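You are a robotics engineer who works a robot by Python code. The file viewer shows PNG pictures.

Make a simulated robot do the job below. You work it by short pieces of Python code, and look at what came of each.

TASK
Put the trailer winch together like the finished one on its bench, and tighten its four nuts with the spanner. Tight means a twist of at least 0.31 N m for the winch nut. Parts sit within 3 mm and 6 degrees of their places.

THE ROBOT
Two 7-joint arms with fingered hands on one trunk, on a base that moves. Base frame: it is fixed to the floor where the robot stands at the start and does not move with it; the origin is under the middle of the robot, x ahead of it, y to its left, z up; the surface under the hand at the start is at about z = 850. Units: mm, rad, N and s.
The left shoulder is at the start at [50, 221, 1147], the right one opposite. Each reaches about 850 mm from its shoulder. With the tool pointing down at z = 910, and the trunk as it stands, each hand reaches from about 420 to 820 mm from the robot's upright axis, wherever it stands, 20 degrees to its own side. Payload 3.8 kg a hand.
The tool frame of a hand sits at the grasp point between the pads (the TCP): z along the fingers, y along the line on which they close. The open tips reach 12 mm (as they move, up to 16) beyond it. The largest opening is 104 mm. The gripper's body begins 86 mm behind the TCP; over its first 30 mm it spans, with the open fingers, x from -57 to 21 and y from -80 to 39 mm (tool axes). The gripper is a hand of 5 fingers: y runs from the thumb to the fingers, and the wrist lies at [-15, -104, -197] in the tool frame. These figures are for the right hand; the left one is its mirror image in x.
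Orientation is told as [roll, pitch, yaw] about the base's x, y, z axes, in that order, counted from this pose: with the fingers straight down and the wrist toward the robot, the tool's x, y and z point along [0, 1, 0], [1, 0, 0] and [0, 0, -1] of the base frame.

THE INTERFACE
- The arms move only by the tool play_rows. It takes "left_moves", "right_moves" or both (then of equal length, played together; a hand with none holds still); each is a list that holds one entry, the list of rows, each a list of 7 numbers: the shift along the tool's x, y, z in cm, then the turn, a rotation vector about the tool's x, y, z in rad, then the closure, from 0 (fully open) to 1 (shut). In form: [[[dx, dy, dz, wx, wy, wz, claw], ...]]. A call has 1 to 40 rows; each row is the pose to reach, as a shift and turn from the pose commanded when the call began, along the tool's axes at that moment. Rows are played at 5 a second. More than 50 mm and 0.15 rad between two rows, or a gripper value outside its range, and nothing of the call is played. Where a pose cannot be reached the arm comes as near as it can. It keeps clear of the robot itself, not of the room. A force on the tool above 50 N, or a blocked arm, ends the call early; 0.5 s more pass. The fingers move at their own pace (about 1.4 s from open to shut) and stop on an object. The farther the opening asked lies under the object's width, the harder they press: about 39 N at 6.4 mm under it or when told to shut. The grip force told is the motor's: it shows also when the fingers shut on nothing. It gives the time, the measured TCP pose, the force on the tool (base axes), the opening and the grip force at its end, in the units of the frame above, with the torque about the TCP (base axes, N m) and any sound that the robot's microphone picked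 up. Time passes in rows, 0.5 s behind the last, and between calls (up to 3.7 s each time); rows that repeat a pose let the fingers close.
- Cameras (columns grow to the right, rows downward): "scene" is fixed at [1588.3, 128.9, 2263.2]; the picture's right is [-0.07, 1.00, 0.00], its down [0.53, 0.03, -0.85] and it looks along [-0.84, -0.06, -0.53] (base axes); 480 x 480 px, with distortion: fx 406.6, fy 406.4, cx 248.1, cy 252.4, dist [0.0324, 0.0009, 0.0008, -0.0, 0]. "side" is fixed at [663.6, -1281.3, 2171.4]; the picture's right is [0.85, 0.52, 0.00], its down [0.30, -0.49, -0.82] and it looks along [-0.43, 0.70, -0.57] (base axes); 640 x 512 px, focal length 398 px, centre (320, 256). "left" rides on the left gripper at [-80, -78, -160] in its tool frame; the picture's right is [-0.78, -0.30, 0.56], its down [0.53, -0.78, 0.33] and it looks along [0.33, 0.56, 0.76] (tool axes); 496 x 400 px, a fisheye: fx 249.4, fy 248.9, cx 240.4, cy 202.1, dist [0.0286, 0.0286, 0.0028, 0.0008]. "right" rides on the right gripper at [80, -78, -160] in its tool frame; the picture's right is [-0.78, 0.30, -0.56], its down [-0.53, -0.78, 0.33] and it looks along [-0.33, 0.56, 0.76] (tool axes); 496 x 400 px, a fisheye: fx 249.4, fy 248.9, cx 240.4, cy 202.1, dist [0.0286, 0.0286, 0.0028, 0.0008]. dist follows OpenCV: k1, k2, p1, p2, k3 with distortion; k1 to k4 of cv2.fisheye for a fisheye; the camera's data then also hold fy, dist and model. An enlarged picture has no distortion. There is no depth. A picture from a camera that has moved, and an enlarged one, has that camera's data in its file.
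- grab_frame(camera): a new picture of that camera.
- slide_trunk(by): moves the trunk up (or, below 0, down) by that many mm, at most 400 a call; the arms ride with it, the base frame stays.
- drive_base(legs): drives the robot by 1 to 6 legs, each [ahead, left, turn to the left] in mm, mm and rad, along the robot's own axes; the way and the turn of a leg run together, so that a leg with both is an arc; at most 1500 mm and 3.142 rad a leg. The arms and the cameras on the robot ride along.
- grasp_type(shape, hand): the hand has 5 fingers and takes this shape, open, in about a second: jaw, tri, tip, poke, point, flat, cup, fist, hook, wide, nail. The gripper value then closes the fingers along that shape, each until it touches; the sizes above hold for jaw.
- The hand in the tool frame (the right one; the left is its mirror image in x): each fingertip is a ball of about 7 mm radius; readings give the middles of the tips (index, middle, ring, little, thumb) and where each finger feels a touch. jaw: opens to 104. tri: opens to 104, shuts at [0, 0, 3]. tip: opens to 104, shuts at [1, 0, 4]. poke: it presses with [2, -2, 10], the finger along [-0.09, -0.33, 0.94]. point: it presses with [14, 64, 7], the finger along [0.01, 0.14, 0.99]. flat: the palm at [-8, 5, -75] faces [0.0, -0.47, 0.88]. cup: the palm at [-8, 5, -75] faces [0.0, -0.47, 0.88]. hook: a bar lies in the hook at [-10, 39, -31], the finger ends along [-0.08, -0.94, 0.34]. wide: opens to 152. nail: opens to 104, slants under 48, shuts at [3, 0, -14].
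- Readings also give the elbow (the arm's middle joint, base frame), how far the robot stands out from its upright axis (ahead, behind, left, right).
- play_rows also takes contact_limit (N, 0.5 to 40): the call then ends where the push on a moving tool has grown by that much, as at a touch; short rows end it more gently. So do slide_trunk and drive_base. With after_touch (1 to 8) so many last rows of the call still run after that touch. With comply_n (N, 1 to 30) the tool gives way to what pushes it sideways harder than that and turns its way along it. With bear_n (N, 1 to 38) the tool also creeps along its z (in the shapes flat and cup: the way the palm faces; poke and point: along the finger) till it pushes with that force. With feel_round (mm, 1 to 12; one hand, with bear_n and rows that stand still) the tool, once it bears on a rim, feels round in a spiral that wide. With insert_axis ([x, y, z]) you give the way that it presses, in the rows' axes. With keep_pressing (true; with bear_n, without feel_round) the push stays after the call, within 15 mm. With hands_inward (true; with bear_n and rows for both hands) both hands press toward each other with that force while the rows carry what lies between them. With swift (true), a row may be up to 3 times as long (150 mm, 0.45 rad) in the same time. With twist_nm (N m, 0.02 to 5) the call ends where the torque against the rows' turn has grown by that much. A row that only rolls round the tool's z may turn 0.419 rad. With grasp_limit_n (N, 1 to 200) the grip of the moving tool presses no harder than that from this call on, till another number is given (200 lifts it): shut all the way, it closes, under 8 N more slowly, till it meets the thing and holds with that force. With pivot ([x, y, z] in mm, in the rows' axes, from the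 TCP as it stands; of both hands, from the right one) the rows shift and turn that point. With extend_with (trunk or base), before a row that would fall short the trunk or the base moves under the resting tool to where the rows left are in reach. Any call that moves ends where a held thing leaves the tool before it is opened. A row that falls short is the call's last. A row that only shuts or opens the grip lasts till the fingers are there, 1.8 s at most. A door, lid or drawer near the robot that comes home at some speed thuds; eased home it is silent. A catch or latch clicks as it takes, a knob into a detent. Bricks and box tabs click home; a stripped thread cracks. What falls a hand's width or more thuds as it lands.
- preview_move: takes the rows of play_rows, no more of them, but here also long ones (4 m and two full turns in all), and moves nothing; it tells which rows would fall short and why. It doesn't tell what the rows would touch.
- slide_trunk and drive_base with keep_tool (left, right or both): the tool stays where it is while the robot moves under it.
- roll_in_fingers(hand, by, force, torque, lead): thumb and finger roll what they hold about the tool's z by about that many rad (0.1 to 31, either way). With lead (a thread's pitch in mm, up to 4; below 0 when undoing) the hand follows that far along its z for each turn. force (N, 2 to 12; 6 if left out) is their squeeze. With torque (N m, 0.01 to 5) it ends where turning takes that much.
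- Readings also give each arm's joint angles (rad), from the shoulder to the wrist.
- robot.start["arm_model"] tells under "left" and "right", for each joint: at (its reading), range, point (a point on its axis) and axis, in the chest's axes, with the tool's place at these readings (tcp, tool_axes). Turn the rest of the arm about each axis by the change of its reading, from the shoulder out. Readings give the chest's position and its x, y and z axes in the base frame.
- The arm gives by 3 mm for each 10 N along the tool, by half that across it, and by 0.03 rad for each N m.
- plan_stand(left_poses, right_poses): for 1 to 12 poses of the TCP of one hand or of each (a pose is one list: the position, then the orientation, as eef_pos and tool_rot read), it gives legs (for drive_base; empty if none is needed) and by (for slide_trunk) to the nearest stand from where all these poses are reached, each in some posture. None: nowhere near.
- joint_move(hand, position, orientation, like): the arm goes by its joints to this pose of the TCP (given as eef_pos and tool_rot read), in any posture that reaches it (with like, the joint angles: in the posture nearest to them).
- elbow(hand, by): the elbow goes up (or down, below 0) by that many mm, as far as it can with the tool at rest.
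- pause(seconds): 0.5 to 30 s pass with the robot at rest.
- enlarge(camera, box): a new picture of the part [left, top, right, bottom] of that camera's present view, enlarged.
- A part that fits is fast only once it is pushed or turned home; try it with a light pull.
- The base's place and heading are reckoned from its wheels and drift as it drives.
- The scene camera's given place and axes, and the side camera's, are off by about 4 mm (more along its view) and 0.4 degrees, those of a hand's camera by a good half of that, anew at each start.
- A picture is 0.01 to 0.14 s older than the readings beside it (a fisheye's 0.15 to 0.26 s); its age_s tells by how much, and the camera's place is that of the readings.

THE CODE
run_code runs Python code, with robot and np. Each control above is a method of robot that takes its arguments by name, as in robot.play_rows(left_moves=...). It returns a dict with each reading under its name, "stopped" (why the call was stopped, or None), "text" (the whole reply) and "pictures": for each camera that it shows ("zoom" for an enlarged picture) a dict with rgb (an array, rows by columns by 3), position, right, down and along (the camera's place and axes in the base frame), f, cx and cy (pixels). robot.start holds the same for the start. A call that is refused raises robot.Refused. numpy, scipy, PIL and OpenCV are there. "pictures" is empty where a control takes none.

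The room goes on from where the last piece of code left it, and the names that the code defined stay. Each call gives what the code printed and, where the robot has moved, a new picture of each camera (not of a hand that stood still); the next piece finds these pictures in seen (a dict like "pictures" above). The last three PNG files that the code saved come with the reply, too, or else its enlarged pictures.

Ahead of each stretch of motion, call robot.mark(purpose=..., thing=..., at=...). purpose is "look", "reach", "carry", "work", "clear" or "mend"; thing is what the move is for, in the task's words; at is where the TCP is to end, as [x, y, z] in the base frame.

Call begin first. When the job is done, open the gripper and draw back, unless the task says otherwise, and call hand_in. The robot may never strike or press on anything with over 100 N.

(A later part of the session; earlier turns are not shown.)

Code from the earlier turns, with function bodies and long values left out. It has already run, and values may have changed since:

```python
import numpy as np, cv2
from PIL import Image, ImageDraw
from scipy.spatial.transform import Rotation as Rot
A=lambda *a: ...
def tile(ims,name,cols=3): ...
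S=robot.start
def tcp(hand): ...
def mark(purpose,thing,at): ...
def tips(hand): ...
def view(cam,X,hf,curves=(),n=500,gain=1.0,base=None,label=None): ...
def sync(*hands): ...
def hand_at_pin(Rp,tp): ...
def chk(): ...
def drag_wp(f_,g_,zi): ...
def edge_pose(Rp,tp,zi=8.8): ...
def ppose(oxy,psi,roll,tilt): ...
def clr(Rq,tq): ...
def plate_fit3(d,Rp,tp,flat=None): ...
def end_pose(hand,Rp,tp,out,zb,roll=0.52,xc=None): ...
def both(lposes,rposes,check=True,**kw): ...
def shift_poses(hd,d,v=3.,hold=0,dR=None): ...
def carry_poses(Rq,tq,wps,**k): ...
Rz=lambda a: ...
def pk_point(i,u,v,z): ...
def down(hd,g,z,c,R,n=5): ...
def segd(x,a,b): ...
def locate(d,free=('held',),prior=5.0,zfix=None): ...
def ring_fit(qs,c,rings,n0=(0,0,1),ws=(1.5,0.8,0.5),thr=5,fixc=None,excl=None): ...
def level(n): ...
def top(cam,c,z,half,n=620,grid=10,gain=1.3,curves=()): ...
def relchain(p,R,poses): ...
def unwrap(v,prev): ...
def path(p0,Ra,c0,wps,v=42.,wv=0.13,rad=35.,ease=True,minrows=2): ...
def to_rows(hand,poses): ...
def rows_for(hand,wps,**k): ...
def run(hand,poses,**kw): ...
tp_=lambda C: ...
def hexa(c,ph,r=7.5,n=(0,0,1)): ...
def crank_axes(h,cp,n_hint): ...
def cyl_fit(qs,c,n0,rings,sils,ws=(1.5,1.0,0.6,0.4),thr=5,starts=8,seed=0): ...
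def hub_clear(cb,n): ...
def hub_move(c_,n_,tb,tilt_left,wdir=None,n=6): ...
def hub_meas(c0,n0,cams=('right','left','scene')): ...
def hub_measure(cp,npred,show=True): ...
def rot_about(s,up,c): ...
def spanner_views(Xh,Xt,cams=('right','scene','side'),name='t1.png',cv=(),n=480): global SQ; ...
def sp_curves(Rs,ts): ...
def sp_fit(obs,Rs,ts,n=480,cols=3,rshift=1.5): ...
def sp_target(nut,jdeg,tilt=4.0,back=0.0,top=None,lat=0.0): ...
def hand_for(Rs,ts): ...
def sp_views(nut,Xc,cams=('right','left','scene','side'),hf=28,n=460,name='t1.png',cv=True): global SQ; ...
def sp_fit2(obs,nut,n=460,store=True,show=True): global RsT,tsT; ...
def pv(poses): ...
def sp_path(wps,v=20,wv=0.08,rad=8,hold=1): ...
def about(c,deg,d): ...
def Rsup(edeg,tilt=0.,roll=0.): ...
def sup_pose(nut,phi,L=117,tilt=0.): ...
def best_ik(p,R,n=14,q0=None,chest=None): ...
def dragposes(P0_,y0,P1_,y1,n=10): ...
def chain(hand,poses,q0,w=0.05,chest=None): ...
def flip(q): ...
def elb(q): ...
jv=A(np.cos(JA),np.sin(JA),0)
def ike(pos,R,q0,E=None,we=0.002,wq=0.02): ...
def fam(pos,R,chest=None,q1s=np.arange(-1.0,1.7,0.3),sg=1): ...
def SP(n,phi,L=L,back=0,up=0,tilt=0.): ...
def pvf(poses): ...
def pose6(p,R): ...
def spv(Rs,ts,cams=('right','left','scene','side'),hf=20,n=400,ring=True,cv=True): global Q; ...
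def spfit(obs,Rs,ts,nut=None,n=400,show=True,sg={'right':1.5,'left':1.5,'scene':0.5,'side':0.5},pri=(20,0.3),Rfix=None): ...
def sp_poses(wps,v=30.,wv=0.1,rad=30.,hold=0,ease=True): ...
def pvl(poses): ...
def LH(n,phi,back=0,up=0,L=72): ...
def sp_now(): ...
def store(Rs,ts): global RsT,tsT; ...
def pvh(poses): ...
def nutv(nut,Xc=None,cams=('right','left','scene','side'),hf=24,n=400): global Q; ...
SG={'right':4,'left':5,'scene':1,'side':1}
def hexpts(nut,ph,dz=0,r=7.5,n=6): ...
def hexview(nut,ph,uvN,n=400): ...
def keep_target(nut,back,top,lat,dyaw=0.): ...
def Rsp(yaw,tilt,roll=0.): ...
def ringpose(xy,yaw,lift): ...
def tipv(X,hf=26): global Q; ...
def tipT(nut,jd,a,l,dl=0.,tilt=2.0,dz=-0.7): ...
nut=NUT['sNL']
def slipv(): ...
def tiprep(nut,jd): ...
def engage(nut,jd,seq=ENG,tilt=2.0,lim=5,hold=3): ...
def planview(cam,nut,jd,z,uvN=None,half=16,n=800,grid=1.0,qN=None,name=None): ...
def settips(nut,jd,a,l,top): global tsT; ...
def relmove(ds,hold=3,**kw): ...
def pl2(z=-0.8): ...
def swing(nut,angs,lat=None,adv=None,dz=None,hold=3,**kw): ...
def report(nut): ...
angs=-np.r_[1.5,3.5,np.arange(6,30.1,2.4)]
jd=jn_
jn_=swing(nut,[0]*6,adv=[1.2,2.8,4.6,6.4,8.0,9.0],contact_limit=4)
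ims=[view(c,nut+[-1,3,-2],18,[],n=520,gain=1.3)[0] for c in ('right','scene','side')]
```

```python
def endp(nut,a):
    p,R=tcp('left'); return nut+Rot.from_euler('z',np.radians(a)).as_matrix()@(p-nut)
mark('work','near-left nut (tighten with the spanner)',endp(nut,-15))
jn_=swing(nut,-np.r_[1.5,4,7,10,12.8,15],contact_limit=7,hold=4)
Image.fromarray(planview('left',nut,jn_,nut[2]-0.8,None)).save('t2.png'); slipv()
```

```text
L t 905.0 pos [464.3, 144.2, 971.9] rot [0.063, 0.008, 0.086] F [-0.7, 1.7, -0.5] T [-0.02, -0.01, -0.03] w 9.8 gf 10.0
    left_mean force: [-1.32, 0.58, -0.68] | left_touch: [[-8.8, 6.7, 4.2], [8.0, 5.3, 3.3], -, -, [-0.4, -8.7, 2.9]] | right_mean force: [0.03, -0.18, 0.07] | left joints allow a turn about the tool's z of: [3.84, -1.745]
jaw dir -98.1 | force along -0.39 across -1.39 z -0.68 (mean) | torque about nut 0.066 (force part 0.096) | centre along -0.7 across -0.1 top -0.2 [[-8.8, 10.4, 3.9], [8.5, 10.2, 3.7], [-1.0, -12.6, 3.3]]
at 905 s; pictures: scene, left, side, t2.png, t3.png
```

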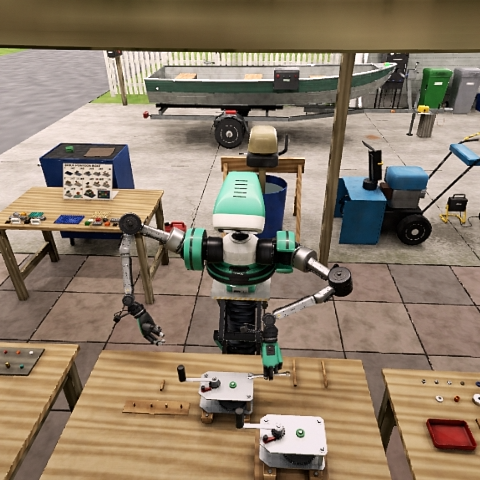

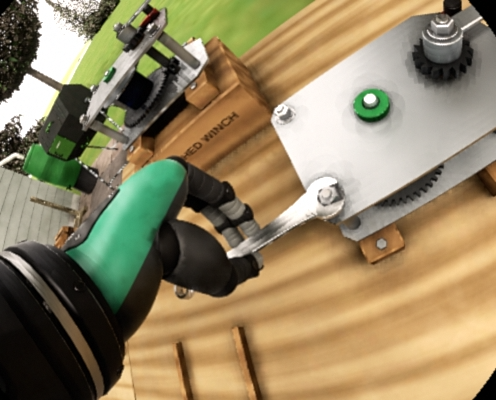

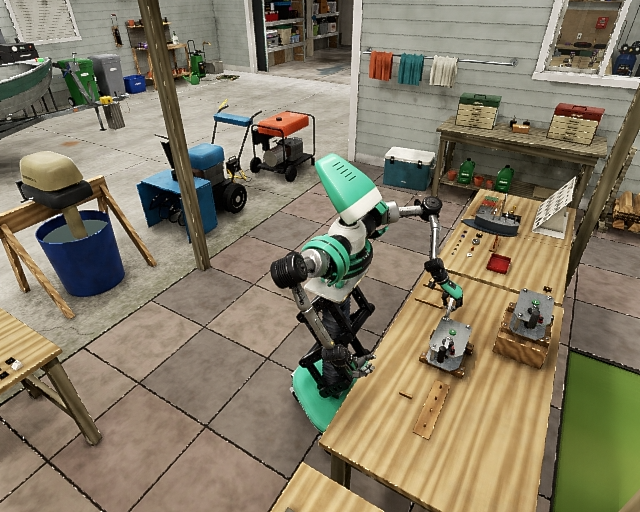

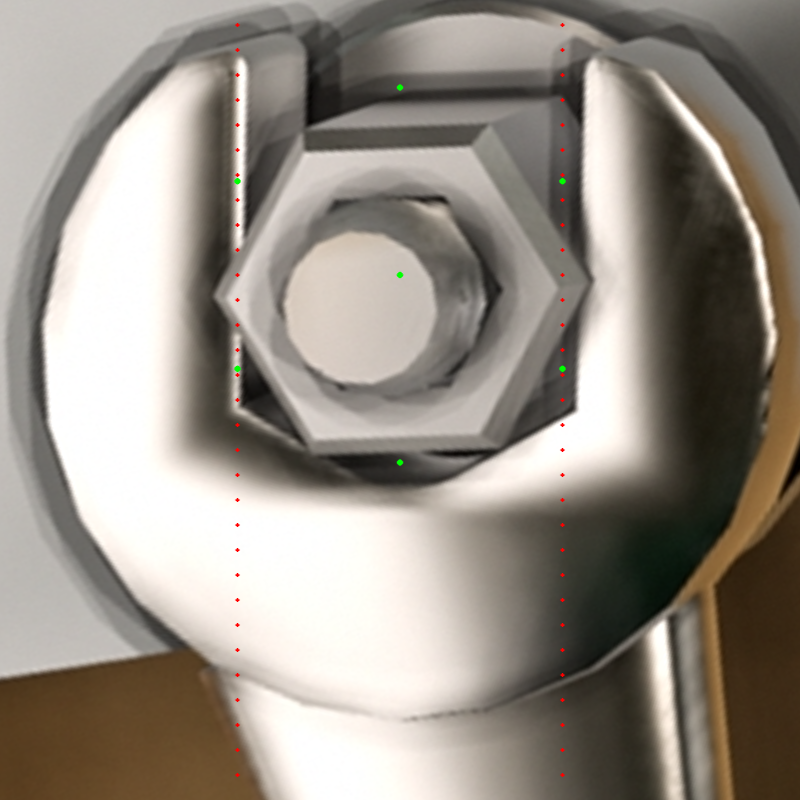

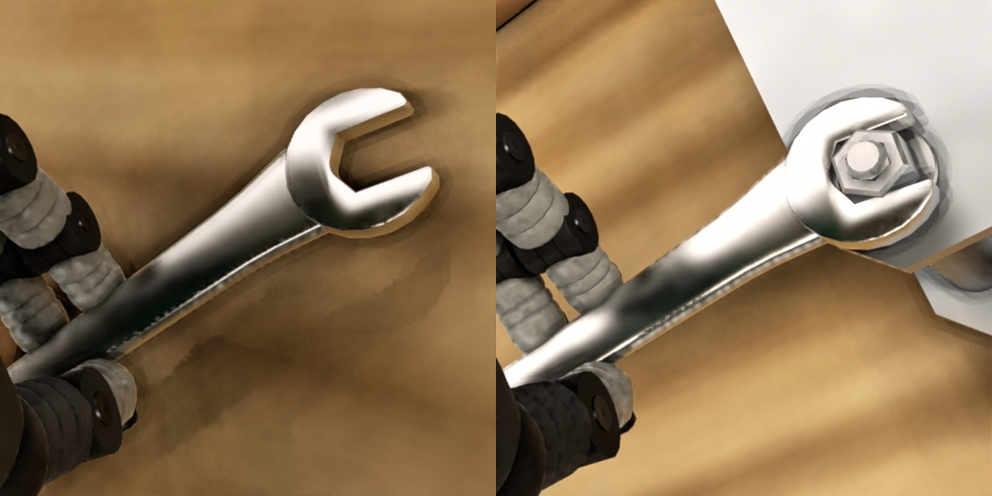

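```python
mark('work','near-left nut (tighten with the spanner)',endp(nut,-20))
jn_=swing(nut,-np.r_[1.5,4,7,10,13,16,18.5,20],contact_limit=6,hold=4)
Image.fromarray(planview('left',nut,jn_,nut[2]-0.8,None)).save('t2.png'); slipv()
```

```text
L t 907.6 pos [490.9, 140.8, 972.0] rot [0.062, 0.012, -0.26] F [-1.9, 0.3, -1.0] T [-0.03, 0.01, -0.02] w 9.8 gf 9.8
    left_mean force: [-1.94, 0.53, -0.48] | left_touch: [[-9.2, 6.4, 4.1], [7.9, 4.9, 4.3], -, -, [-0.9, -8.0, 3.4]] | right_mean force: [-0.04, 0.12, -0.11] | left joints allow a turn about the tool's z of: [3.491, -2.269]
jaw dir -118.0 | force along 0.44 across -1.96 z -0.48 (mean) | torque about nut 0.130 (force part 0.150) | centre along -0.4 across 0.3 top -0.3 [[-8.8, 10.4, 3.9], [8.5, 10.2, 3.7], [-1.0, -12.6, 3.3]]
at 908 s; pictures: scene, left, side, t2.png, t3.png
```

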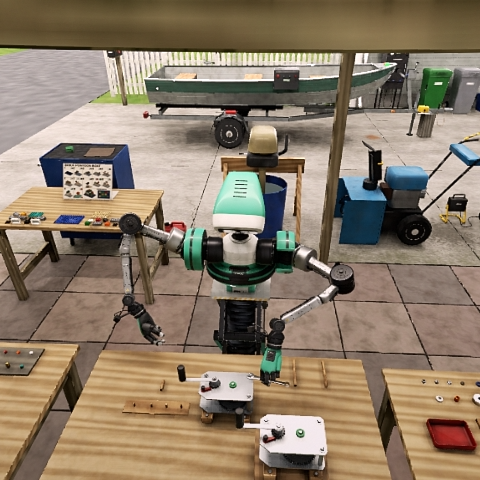

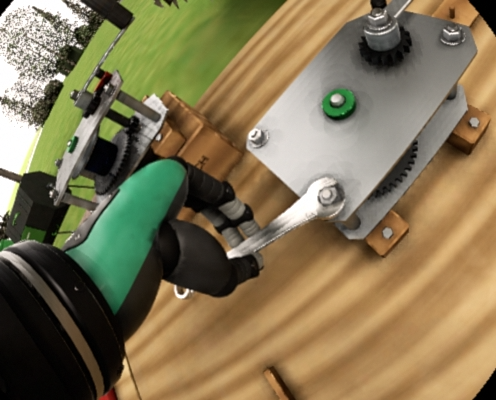

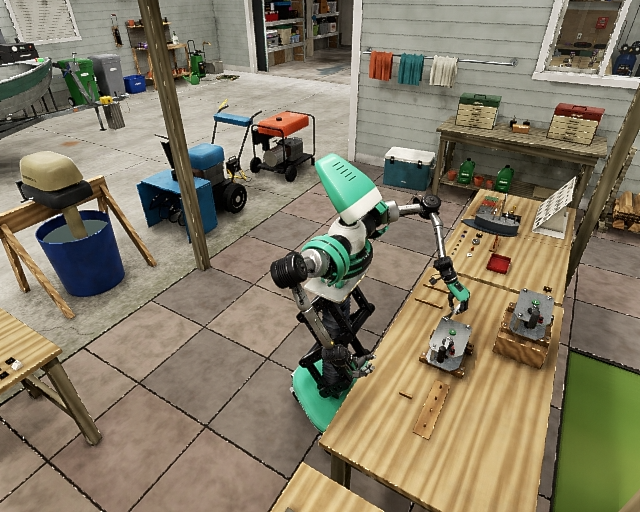

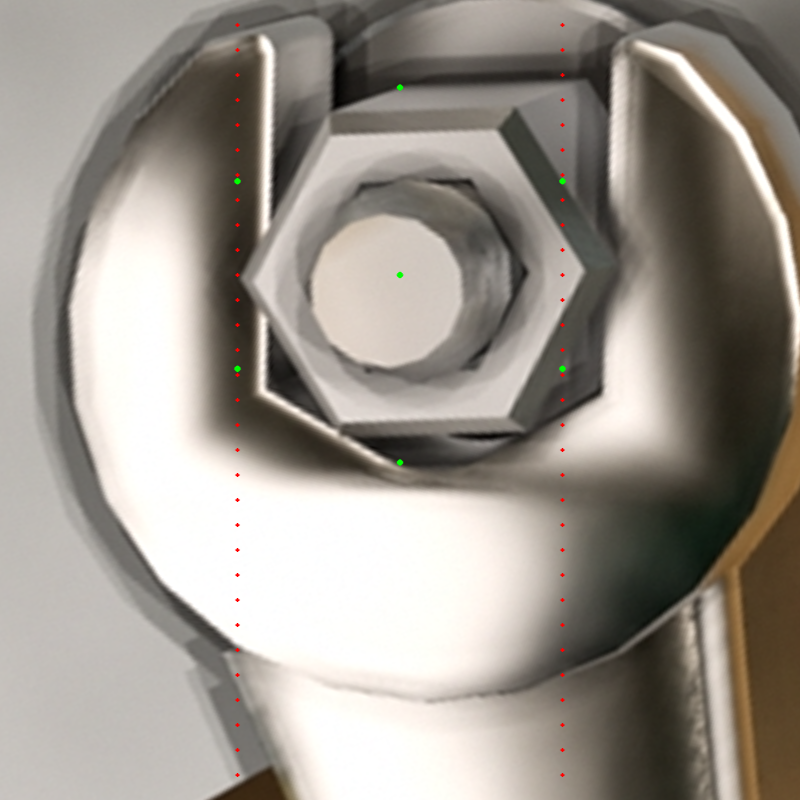

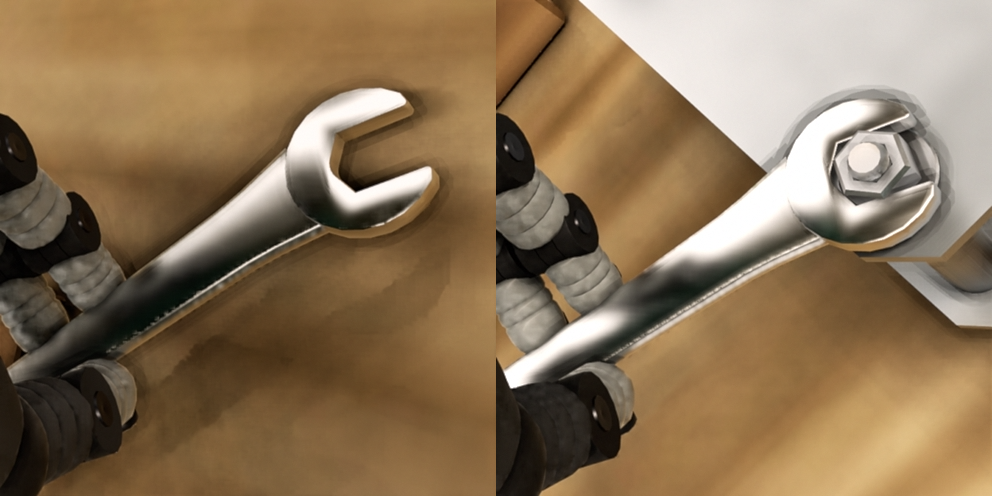

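```python
mark('work','near-left nut (tighten with the spanner)',endp(nut,-35))
jn_=swing(nut,-np.r_[2,5,9,13,17,21,25,29,32,34,35],contact_limit=6,hold=4)
slipv(); print(S['left_joint angles'])
```

```text
L t 910.8 pos [527.7, 117.4, 971.8] rot [0.066, 0.008, -0.873] F [-1.6, 1.1, -0.9] T [0.0, 0.04, 0.03] w 8.4 gf 9.8
    left_mean force: [-2.02, 2.18, -0.79] | left_touch: [[-9.1, 4.9, 3.9], [9.0, 4.6, 3.6], -, -, [0.0, -9.9, 2.6]] | right_mean force: [-0.35, -0.03, 0.03] | left joints allow a turn about the tool's z of: [2.094, 0.0]
jaw dir -153.1 | force along 0.81 across -2.86 z -0.79 (mean) | torque about nut 0.253 (force part 0.223) | centre along -0.7 across -0.1 top -0.4 [[-9.3, 10.5, 4.0], [9.1, 9.6, 4.0], [-1.2, -14.0, 2.6]]
[1.731, 0.801, -2.016, 1.7, 1.515, -0.572, 0.042]
at 911 s; pictures: scene, left, side, t3.png
```

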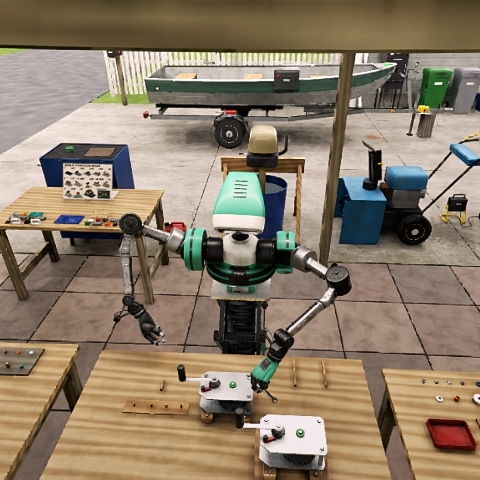

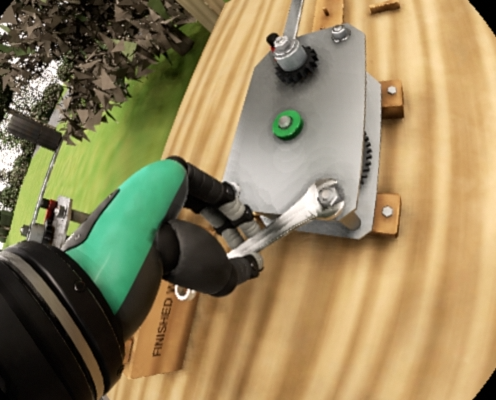

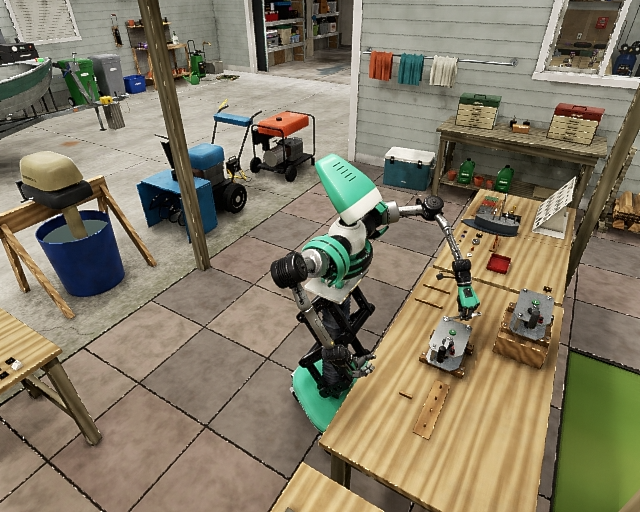

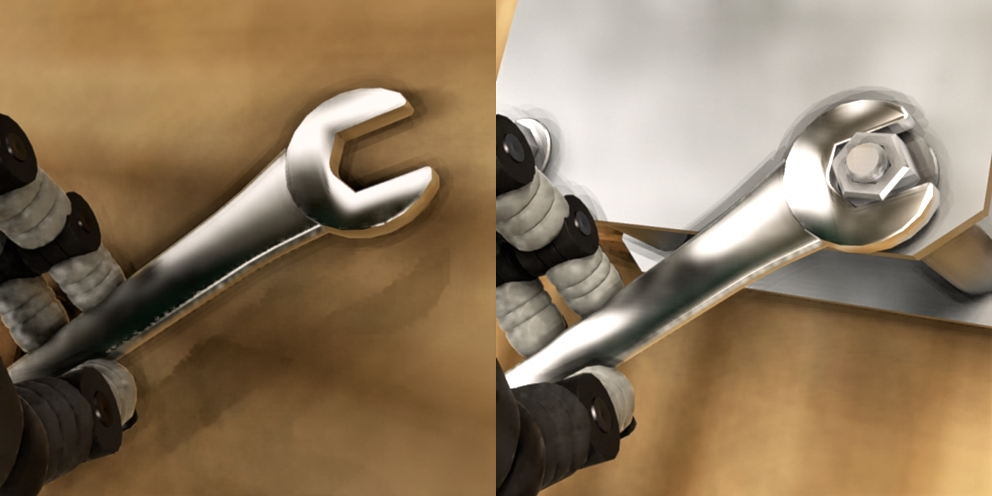

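```python
def restroke(nut,jd_now,jd_new,tilt0,tilt1,out=-8.0,stop=-6.5,dz=-0.6,hold=3,step=7.0,lat=0.0):
    """unload, draw the jaw off, swing back to jd_new, stop just short of the corners"""
    W_=[tipT(nut,jd_now,9.3,0,0,tilt0,dz),tipT(nut,jd_now,5,0,0,tilt0,dz),tipT(nut,jd_now,-1,0,0,tilt0,dz),tipT(nut,jd_now+1.5,out+1.5,0,0,tilt0,dz)]
    n=int(np.ceil(abs(jd_new-jd_now-1.5)/step))+1
    e=np.cumsum(np.minimum(1,np.minimum((np.arange(n)+1)/2.,(n-np.arange(n))/2.5))); e/=e[-1]
    for t in e: W_.append(tipT(nut,jd_now+1.5+(jd_new-jd_now-1.5)*t,out if t<1 else stop,lat*t,0,tilt0+(tilt1-tilt0)*t,dz))
    ps=[hand_for(*w)+(1.0,) for w in W_]; return ps+[ps[-1]]*hold
jd_now=jn_+2.7; jd=jd_now+60
ps=restroke(nut,jd_now,jd,2.0,4.5); print(len(ps),pvh(ps))
mark('work','near-left nut (reset the spanner for the next stroke)',ps[-1][0]); run('left',ps,contact_limit=None) if False else run('left',ps)
report(nut); tiprep(nut,jd)
def planS(nut,jd,z=-0.8,half=16,n=800):
    return planview('left',nut,jd,nut[2]+z,None,half,n)
Image.fromarray(planS(nut,jd)).save('t2.png'); slipv()
ims=[view(c,nut+[0,5,-2],18,[],n=520,gain=1.3)[0] for c in ('right','scene','side')]; tile(ims,'t1.png',3)
```

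```text
17 every row is in reach
L t 914.3 pos [455.3, 158.9, 974.7] rot [0.106, 0.0, 0.223] F [1.4, 1.5, -1.3] T [0.02, -0.03, 0.04] w 9.1 gf 10.2
    left_mean force: [0.71, 1.87, -1.02] | left_touch: [[-9.9, 7.0, 4.2], [9.5, 5.7, 3.9], -, -, [0.0, -7.6, 3.1]] | right_mean force: [-0.18, 0.1, 0.09] | left joints allow a turn about the tool's z of: [4.014, -1.571]
jaw dir -90.3 | force along -1.87 across 0.70 z -1.02 (mean) | torque about nut -0.050 (force part -0.090) | centre along -16.1 across 0.2 top -1.0 [[-9.6, 11.5, 4.6], [9.0, 10.7, 3.3], [0.0, -11.1, 2.3]]
tips: along -6.18 across 0.15, turned 0.1 deg, top -1.00
at 914 s; pictures: scene, left, side, t2.png, t3.png, t1.png
```

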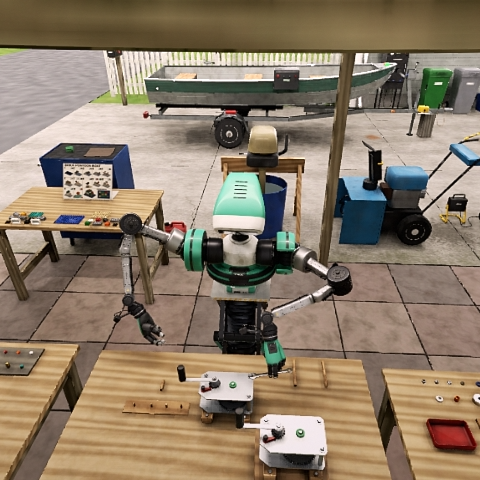

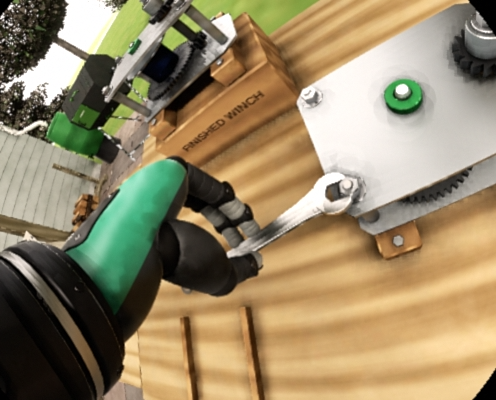

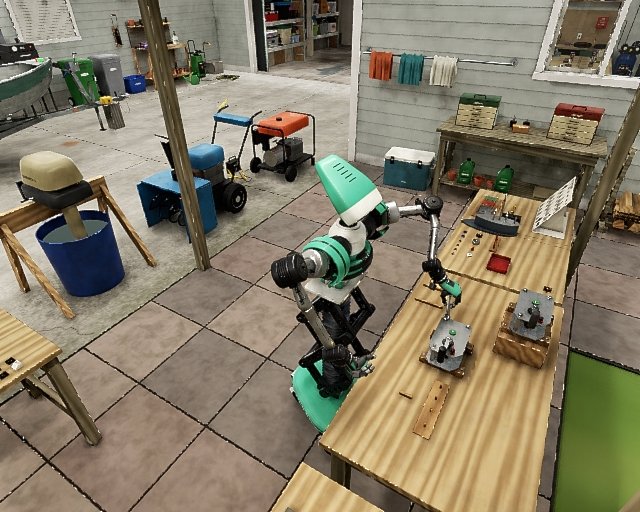

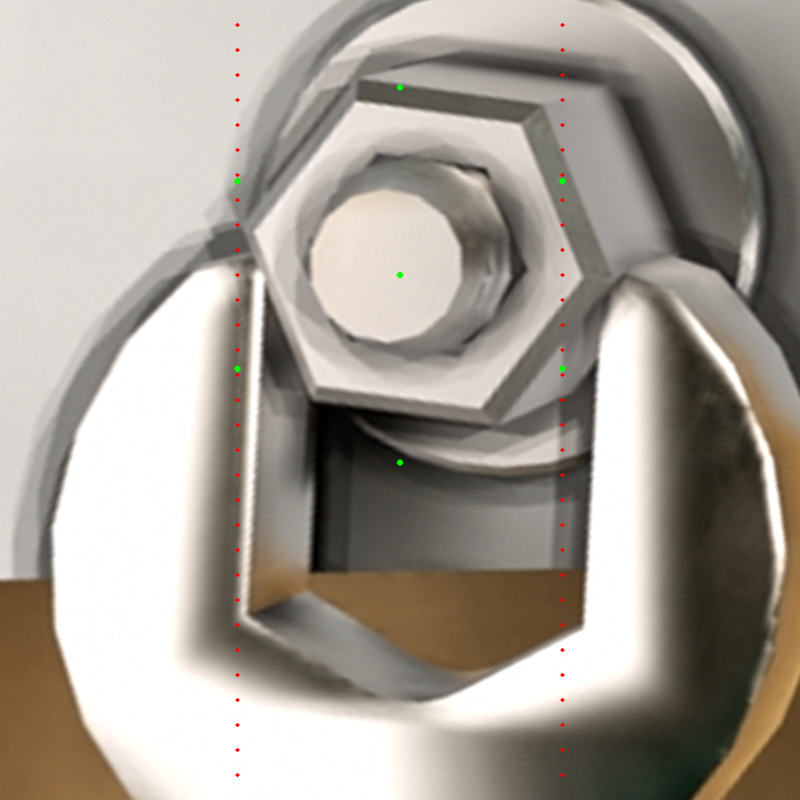

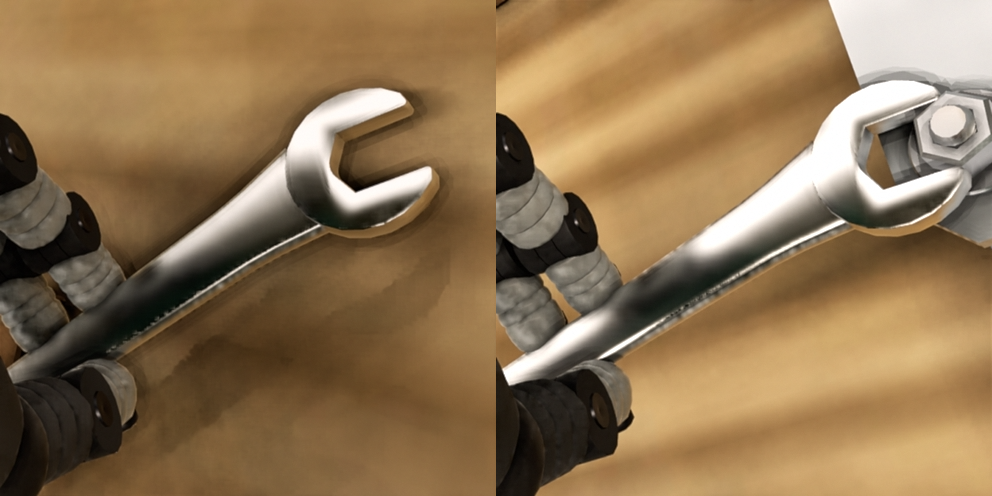

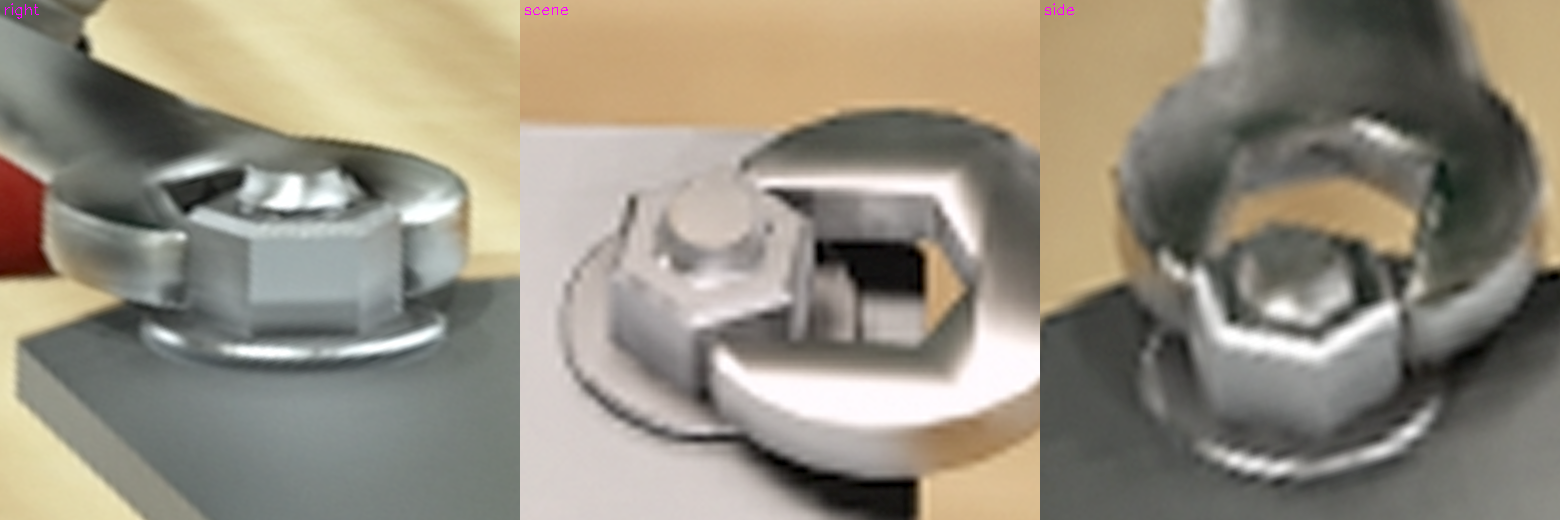

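```python
mark('mend','near-left nut (seat the spanner again)',endp(nut,-5))
jn_=swing(nut,[-2.5,-5,-5,-5,-5,-5,-5,-5,-5],adv=[-0.5,-0.8,-0.8,0.8,2.8,4.8,6.8,8.4,9.2],contact_limit=5)
Image.fromarray(planS(nut,jn_)).save('t2.png'); slipv()
Rs,ts=sp_now(); settips(nut,jn_,9.5,0,-0.8); nutv(nut,Xc=nut+[0,4,0],hf=22)
```

```text
L t 916.9 pos [463.3, 150.3, 974.3] rot [0.105, -0.001, 0.136] F [0.0, 1.1, -0.2] T [0.01, 0.0, 0.0] w 8.5 gf 10.3
    left_mean force: [0.39, 0.87, -0.56] | left_touch: [[-8.7, 5.8, 4.0], [9.9, 6.0, 5.0], -, -, [-0.1, -7.3, 3.3]] | right_mean force: [-0.14, 0.18, -0.1] | left joints allow a turn about the tool's z of: [4.014, -1.745]
jaw dir -95.3 | force along -0.90 across 0.31 z -0.56 (mean) | torque about nut -0.037 (force part -0.037) | centre along -7.4 across 1.3 top -1.6 [[-9.6, 11.5, 4.6], [10.2, 10.5, 4.5], [0.5, -13.9, 3.7]]
at 917 s; pictures: scene, left, side, t2.png, t3.png, t1.png
```

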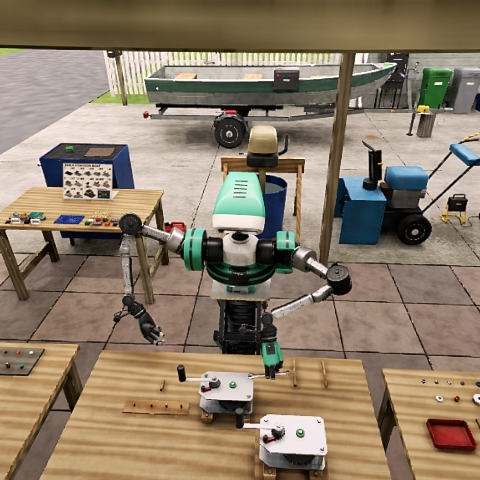

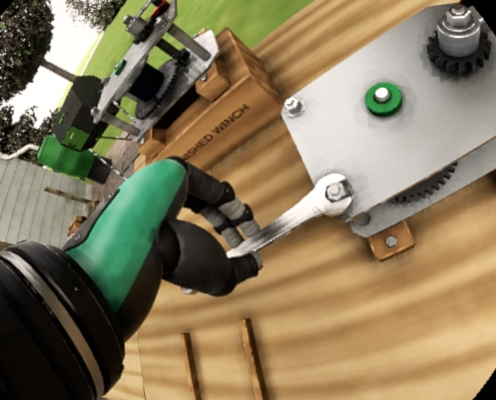

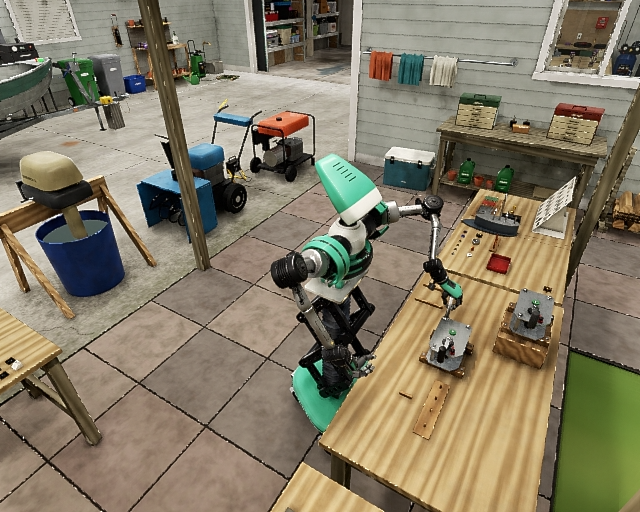

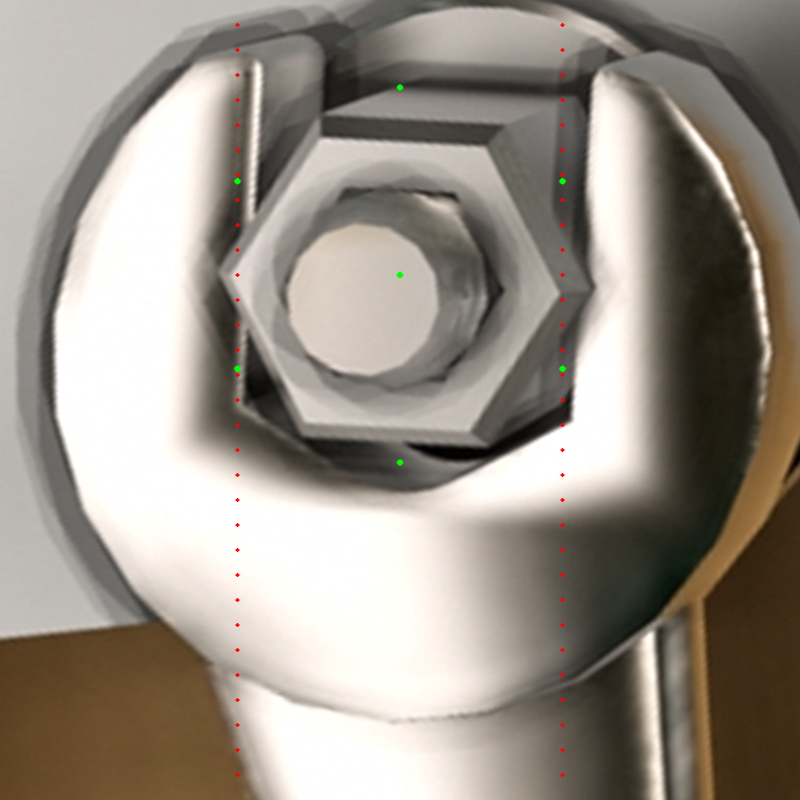

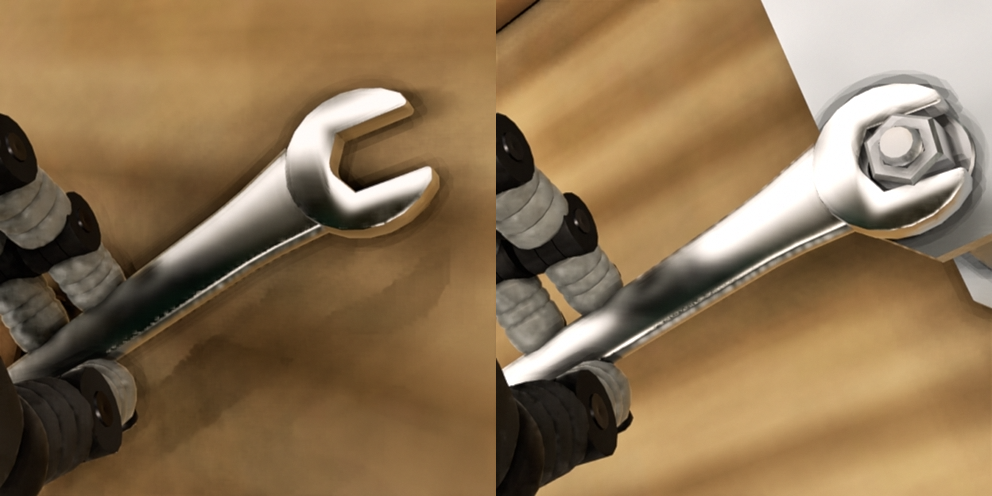

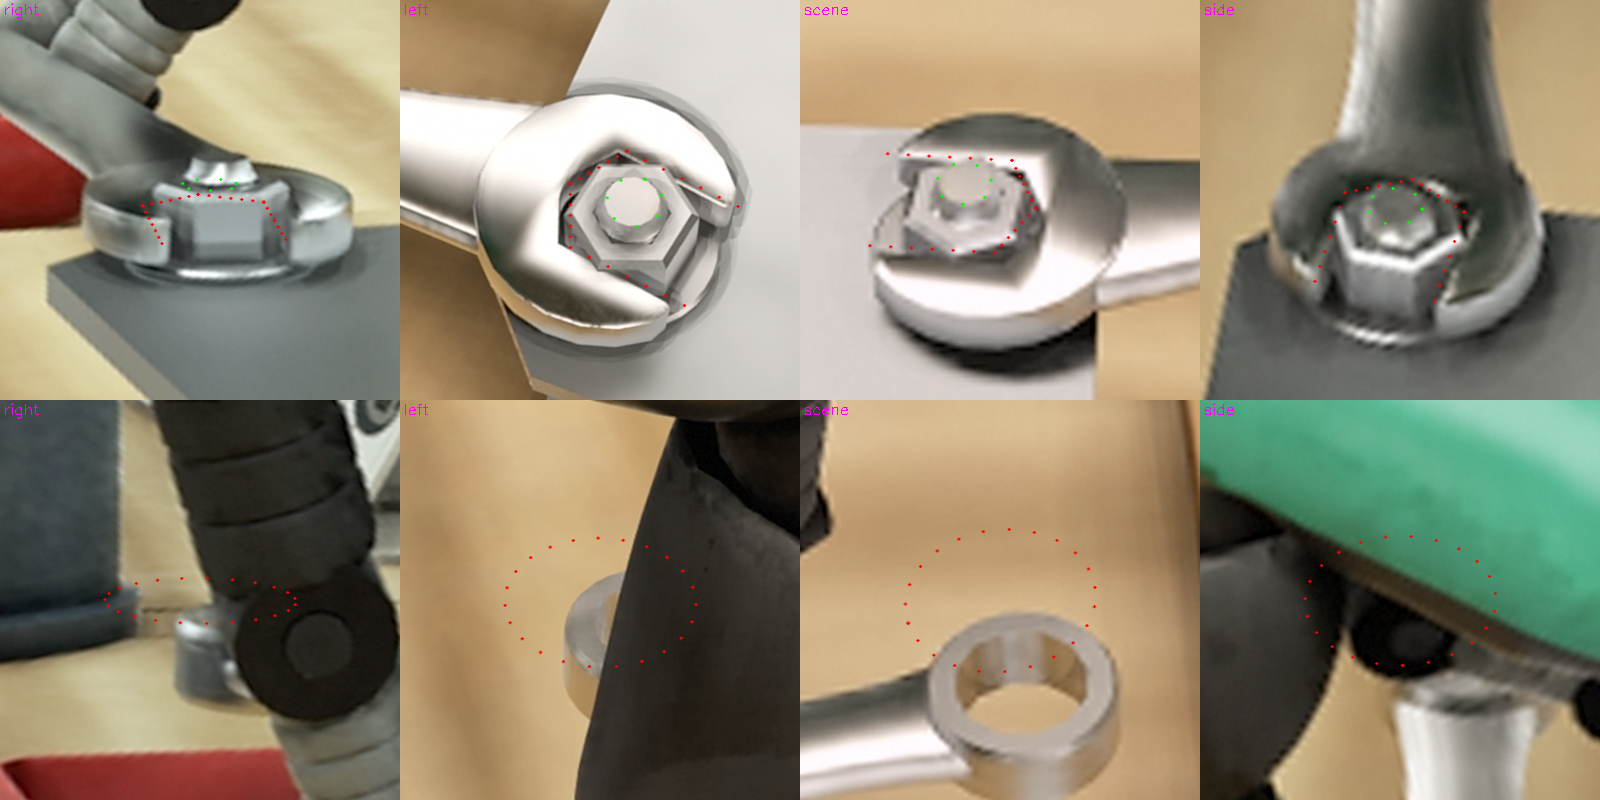

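```python
obs={'right':{'N':(221,163),'B':(171,219),'A':(298,224),'R':(270,633)},
 'left':{'A':(727,207),'C':(619,154),'D':(559,243),'B':(667,303),'N':(632,202)},
 'scene':{'B':(899,156),'C':(1019,256),'A':(880,258),'N':(965,186),'R':(1021,681)},
 'side':{'A':(1440,303),'B':(1316,280),'N':(1394,205)}}
Rs,ts=spfit(obs,*sp_now(),nut=nut,sg=SG); store(Rs,ts)
p,R=tcp('left'); T=tips('left'); print((T[[0,1,4]]-ts)@Rs,T[[0,1,4]])
```

```text
jaw at [469.88  71.53 969.2 ] jaw dir,tilt(down+),roll [-97.62   1.62  -3.44] shank [-82.63   2.46  -2.91] sd deg [0.18 0.8  0.19]
 res [0.6 0.8 2.1 0.9 1.5 1.1 0.5 2.5 0.7 1.2 7.7 2.7 0.7 1.2 2.2 2.2 1.2] view shifts [ 1.4 -2.4 -0.3  0.1  0.2  0.2  0.   0.2]
 along -1.59 across 0.27 top above nut top -1.90
in hand: jaw [-79.72  -4.11  -3.99] ZYX [-0.4  -3.51 -2.94] pinch in spanner [-75.55   2.56  -3.4 ]
[[-70.62  15.32  -3.5 ]
 [-90.37  14.11  -2.25]
 [-80.47 -10.2   -3.31]] [[475.81 143.63 967.96]
 [472.15 162.99 970.12]
 [449.29 150.06 969.87]]
at 917 s; pictures: t2.png
```

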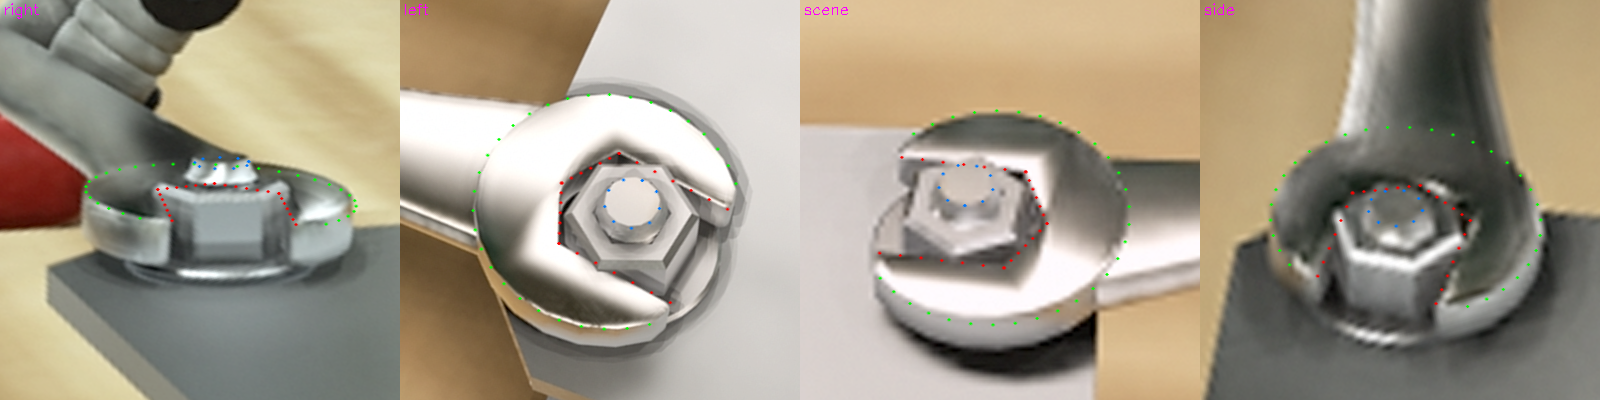

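```python
def stroke(nut,jd0,jd1,tilt=5.0,dz=-1.0,a=9.3,step=5.0,hold=4,pre=(),lat=0.0):
    n=int(np.ceil(abs(jd1-jd0)/step))+2
    e=np.cumsum(np.minimum(1,np.minimum((np.arange(n)+1)/2.5,(n-np.arange(n))/3.))); e/=e[-1]
    W_=list(pre)+[tipT(nut,jd0+(jd1-jd0)*t,a,lat,0,tilt,dz) for t in e]
    ps=[hand_for(*w)+(1.0,) for w in W_]; return ps+[ps[-1]]*hold
jd=-97.6
Rs,ts=sp_now(); R1,t1=tipT(nut,jd,9.2,0,0,5.0,-1.0); Rh_=Rs@Rot.from_rotvec(0.5*Rot.from_matrix(Rs.T@R1).as_rotvec()).as_matrix()
ps=stroke(nut,jd,-163,pre=[(Rh_,(ts+t1)/2),(R1,t1)]); print(len(ps),pvh(ps))
p,R,_=ps[-1]; print(A(S['left_fingertips'])[[0,1,4]]@R.T+p)
mark('work','near-left nut (tighten with the spanner)',ps[-1][0]); run('left',ps,contact_limit=7); jn_=report(nut)
Image.fromarray(planS(nut,jn_)).save('t2.png'); slipv()
ims=[view(c,nut+[45,25,0],55,[],n=520,gain=1.3)[0] for c in ('right','scene','side')]; tile(ims,'t1.png',3)
```

```text
22 every row is in reach
[[538.08  94.63 972.9 ]
 [554.02 106.06 975.78]
 [532.88 121.48 973.35]]
L t 922.2 pos [538.4, 109.6, 980.1] rot [0.144, -0.086, -1.01] F [-0.4, 4.4, 0.2] T [-0.02, 0.02, 0.01] w 7.9 gf 10.3
    left_mean force: [-0.56, 3.58, -0.7] | left_touch: [[-8.3, 4.7, 3.5], [10.7, 5.2, 4.1], -, -, [-0.4, -7.3, 3.6]] | right_mean force: [-0.13, -0.31, -0.15] | left joints allow a turn about the tool's z of: [0.0, 0.0]
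jaw dir -162.9 | force along -0.52 across -3.59 z -0.70 (mean) | torque about nut 0.279 (force part 0.269) | centre along 0.2 across 0.0 top 0.5 [[-7.8, 9.8, 3.9], [9.9, 10.1, 3.8], [0.3, -13.5, 3.1]]
at 922 s; pictures: scene, left, side, t2.png, t3.png, t1.png
```

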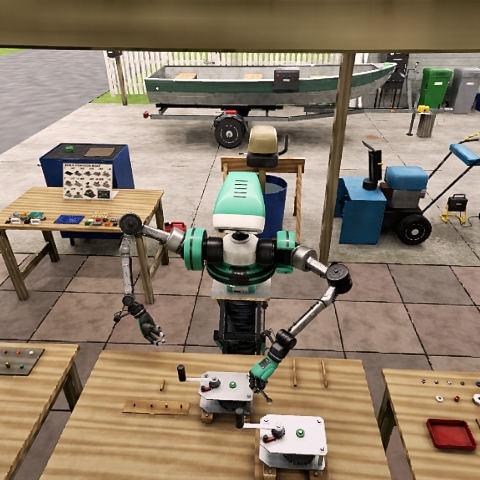

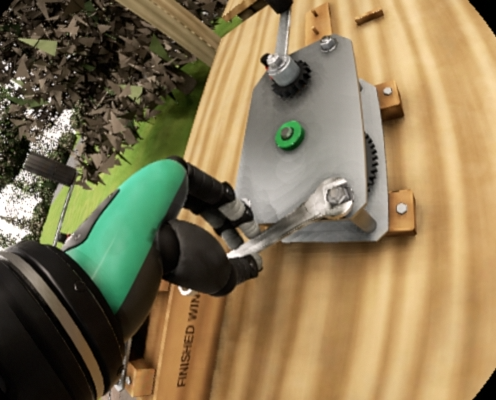

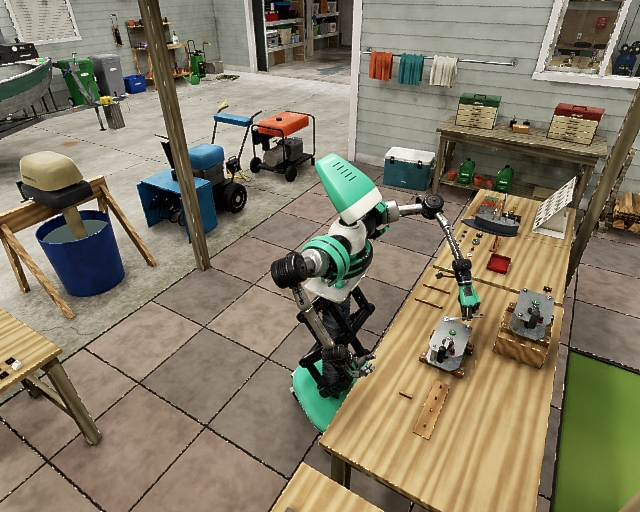

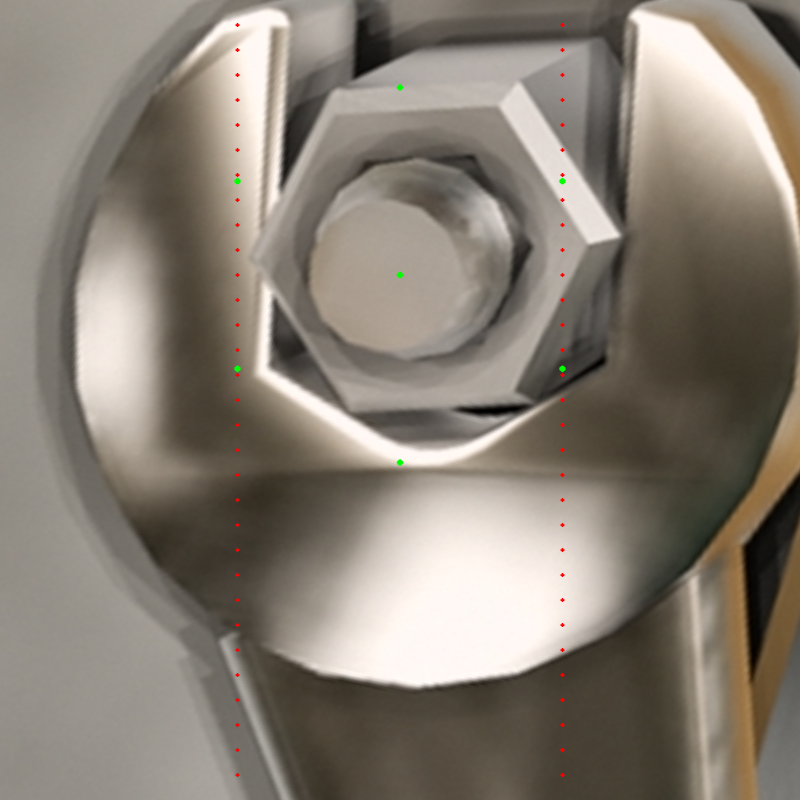

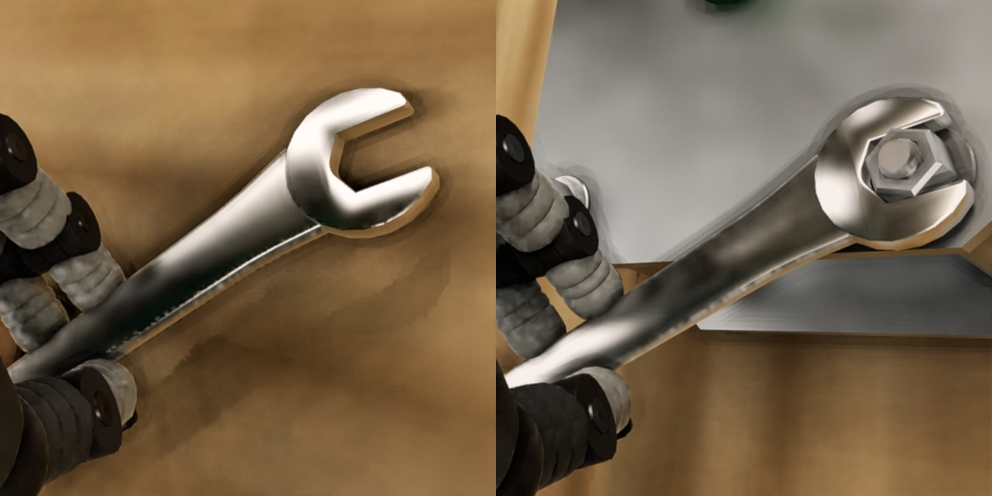

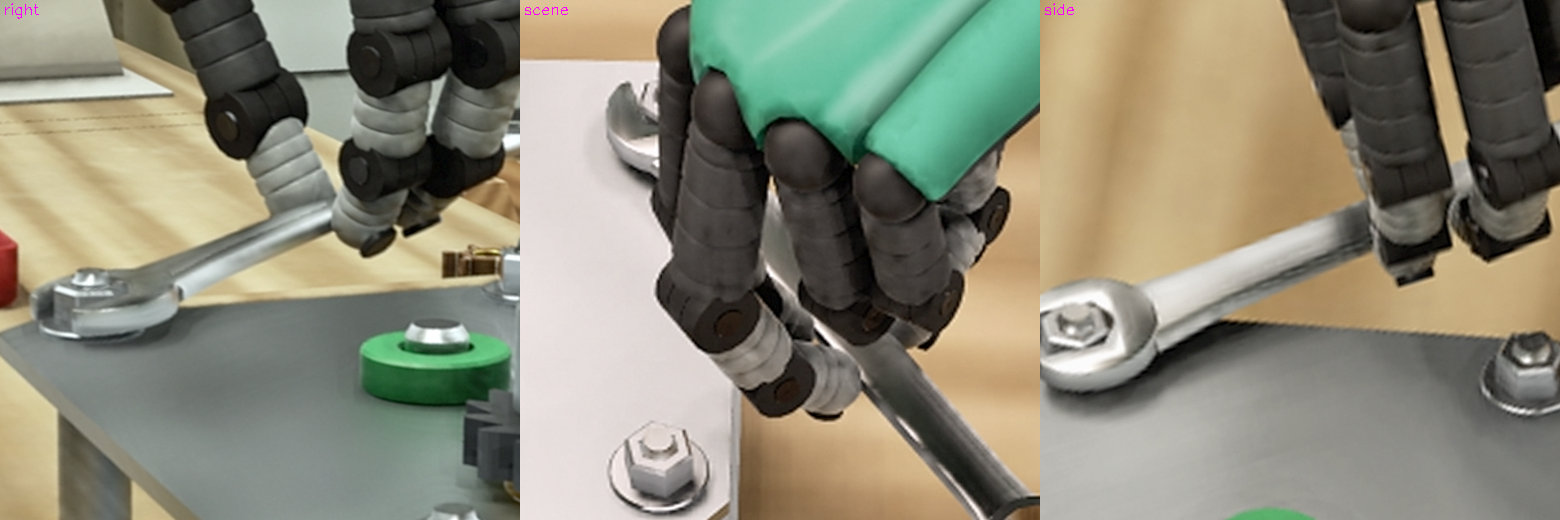

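```python
jn_=swing(nut,[2.0,3.8],hold=3)
Image.fromarray(planS(nut,jn_)).save('t2.png'); nutv(nut,Xc=nut+[2,2,0],hf=22)
```

```text
L t 923.4 pos [536.5, 112.5, 978.3] rot [0.143, -0.081, -0.948] F [1.5, 1.0, -0.3] T [-0.03, 0.02, 0.0] w 7.8 gf 10.2
    left_mean force: [1.64, 1.45, -0.53] | left_touch: [[-7.8, 5.0, 4.6], [10.1, 6.0, 3.9], -, -, [0.5, -8.2, 3.9]] | right_mean force: [0.09, -0.01, 0.26] | left joints allow a turn about the tool's z of: [0.0, 0.0]
jaw dir -159.4 | force along -2.05 across -0.78 z -0.53 (mean) | torque about nut 0.029 (force part 0.029) | centre along -0.7 across 1.4 top 0.2 [[-7.5, 11.6, 4.6], [10.1, 10.2, 4.4], [1.1, -13.1, 2.6]]
at 924 s; pictures: scene, left, side, t2.png, t1.png
```

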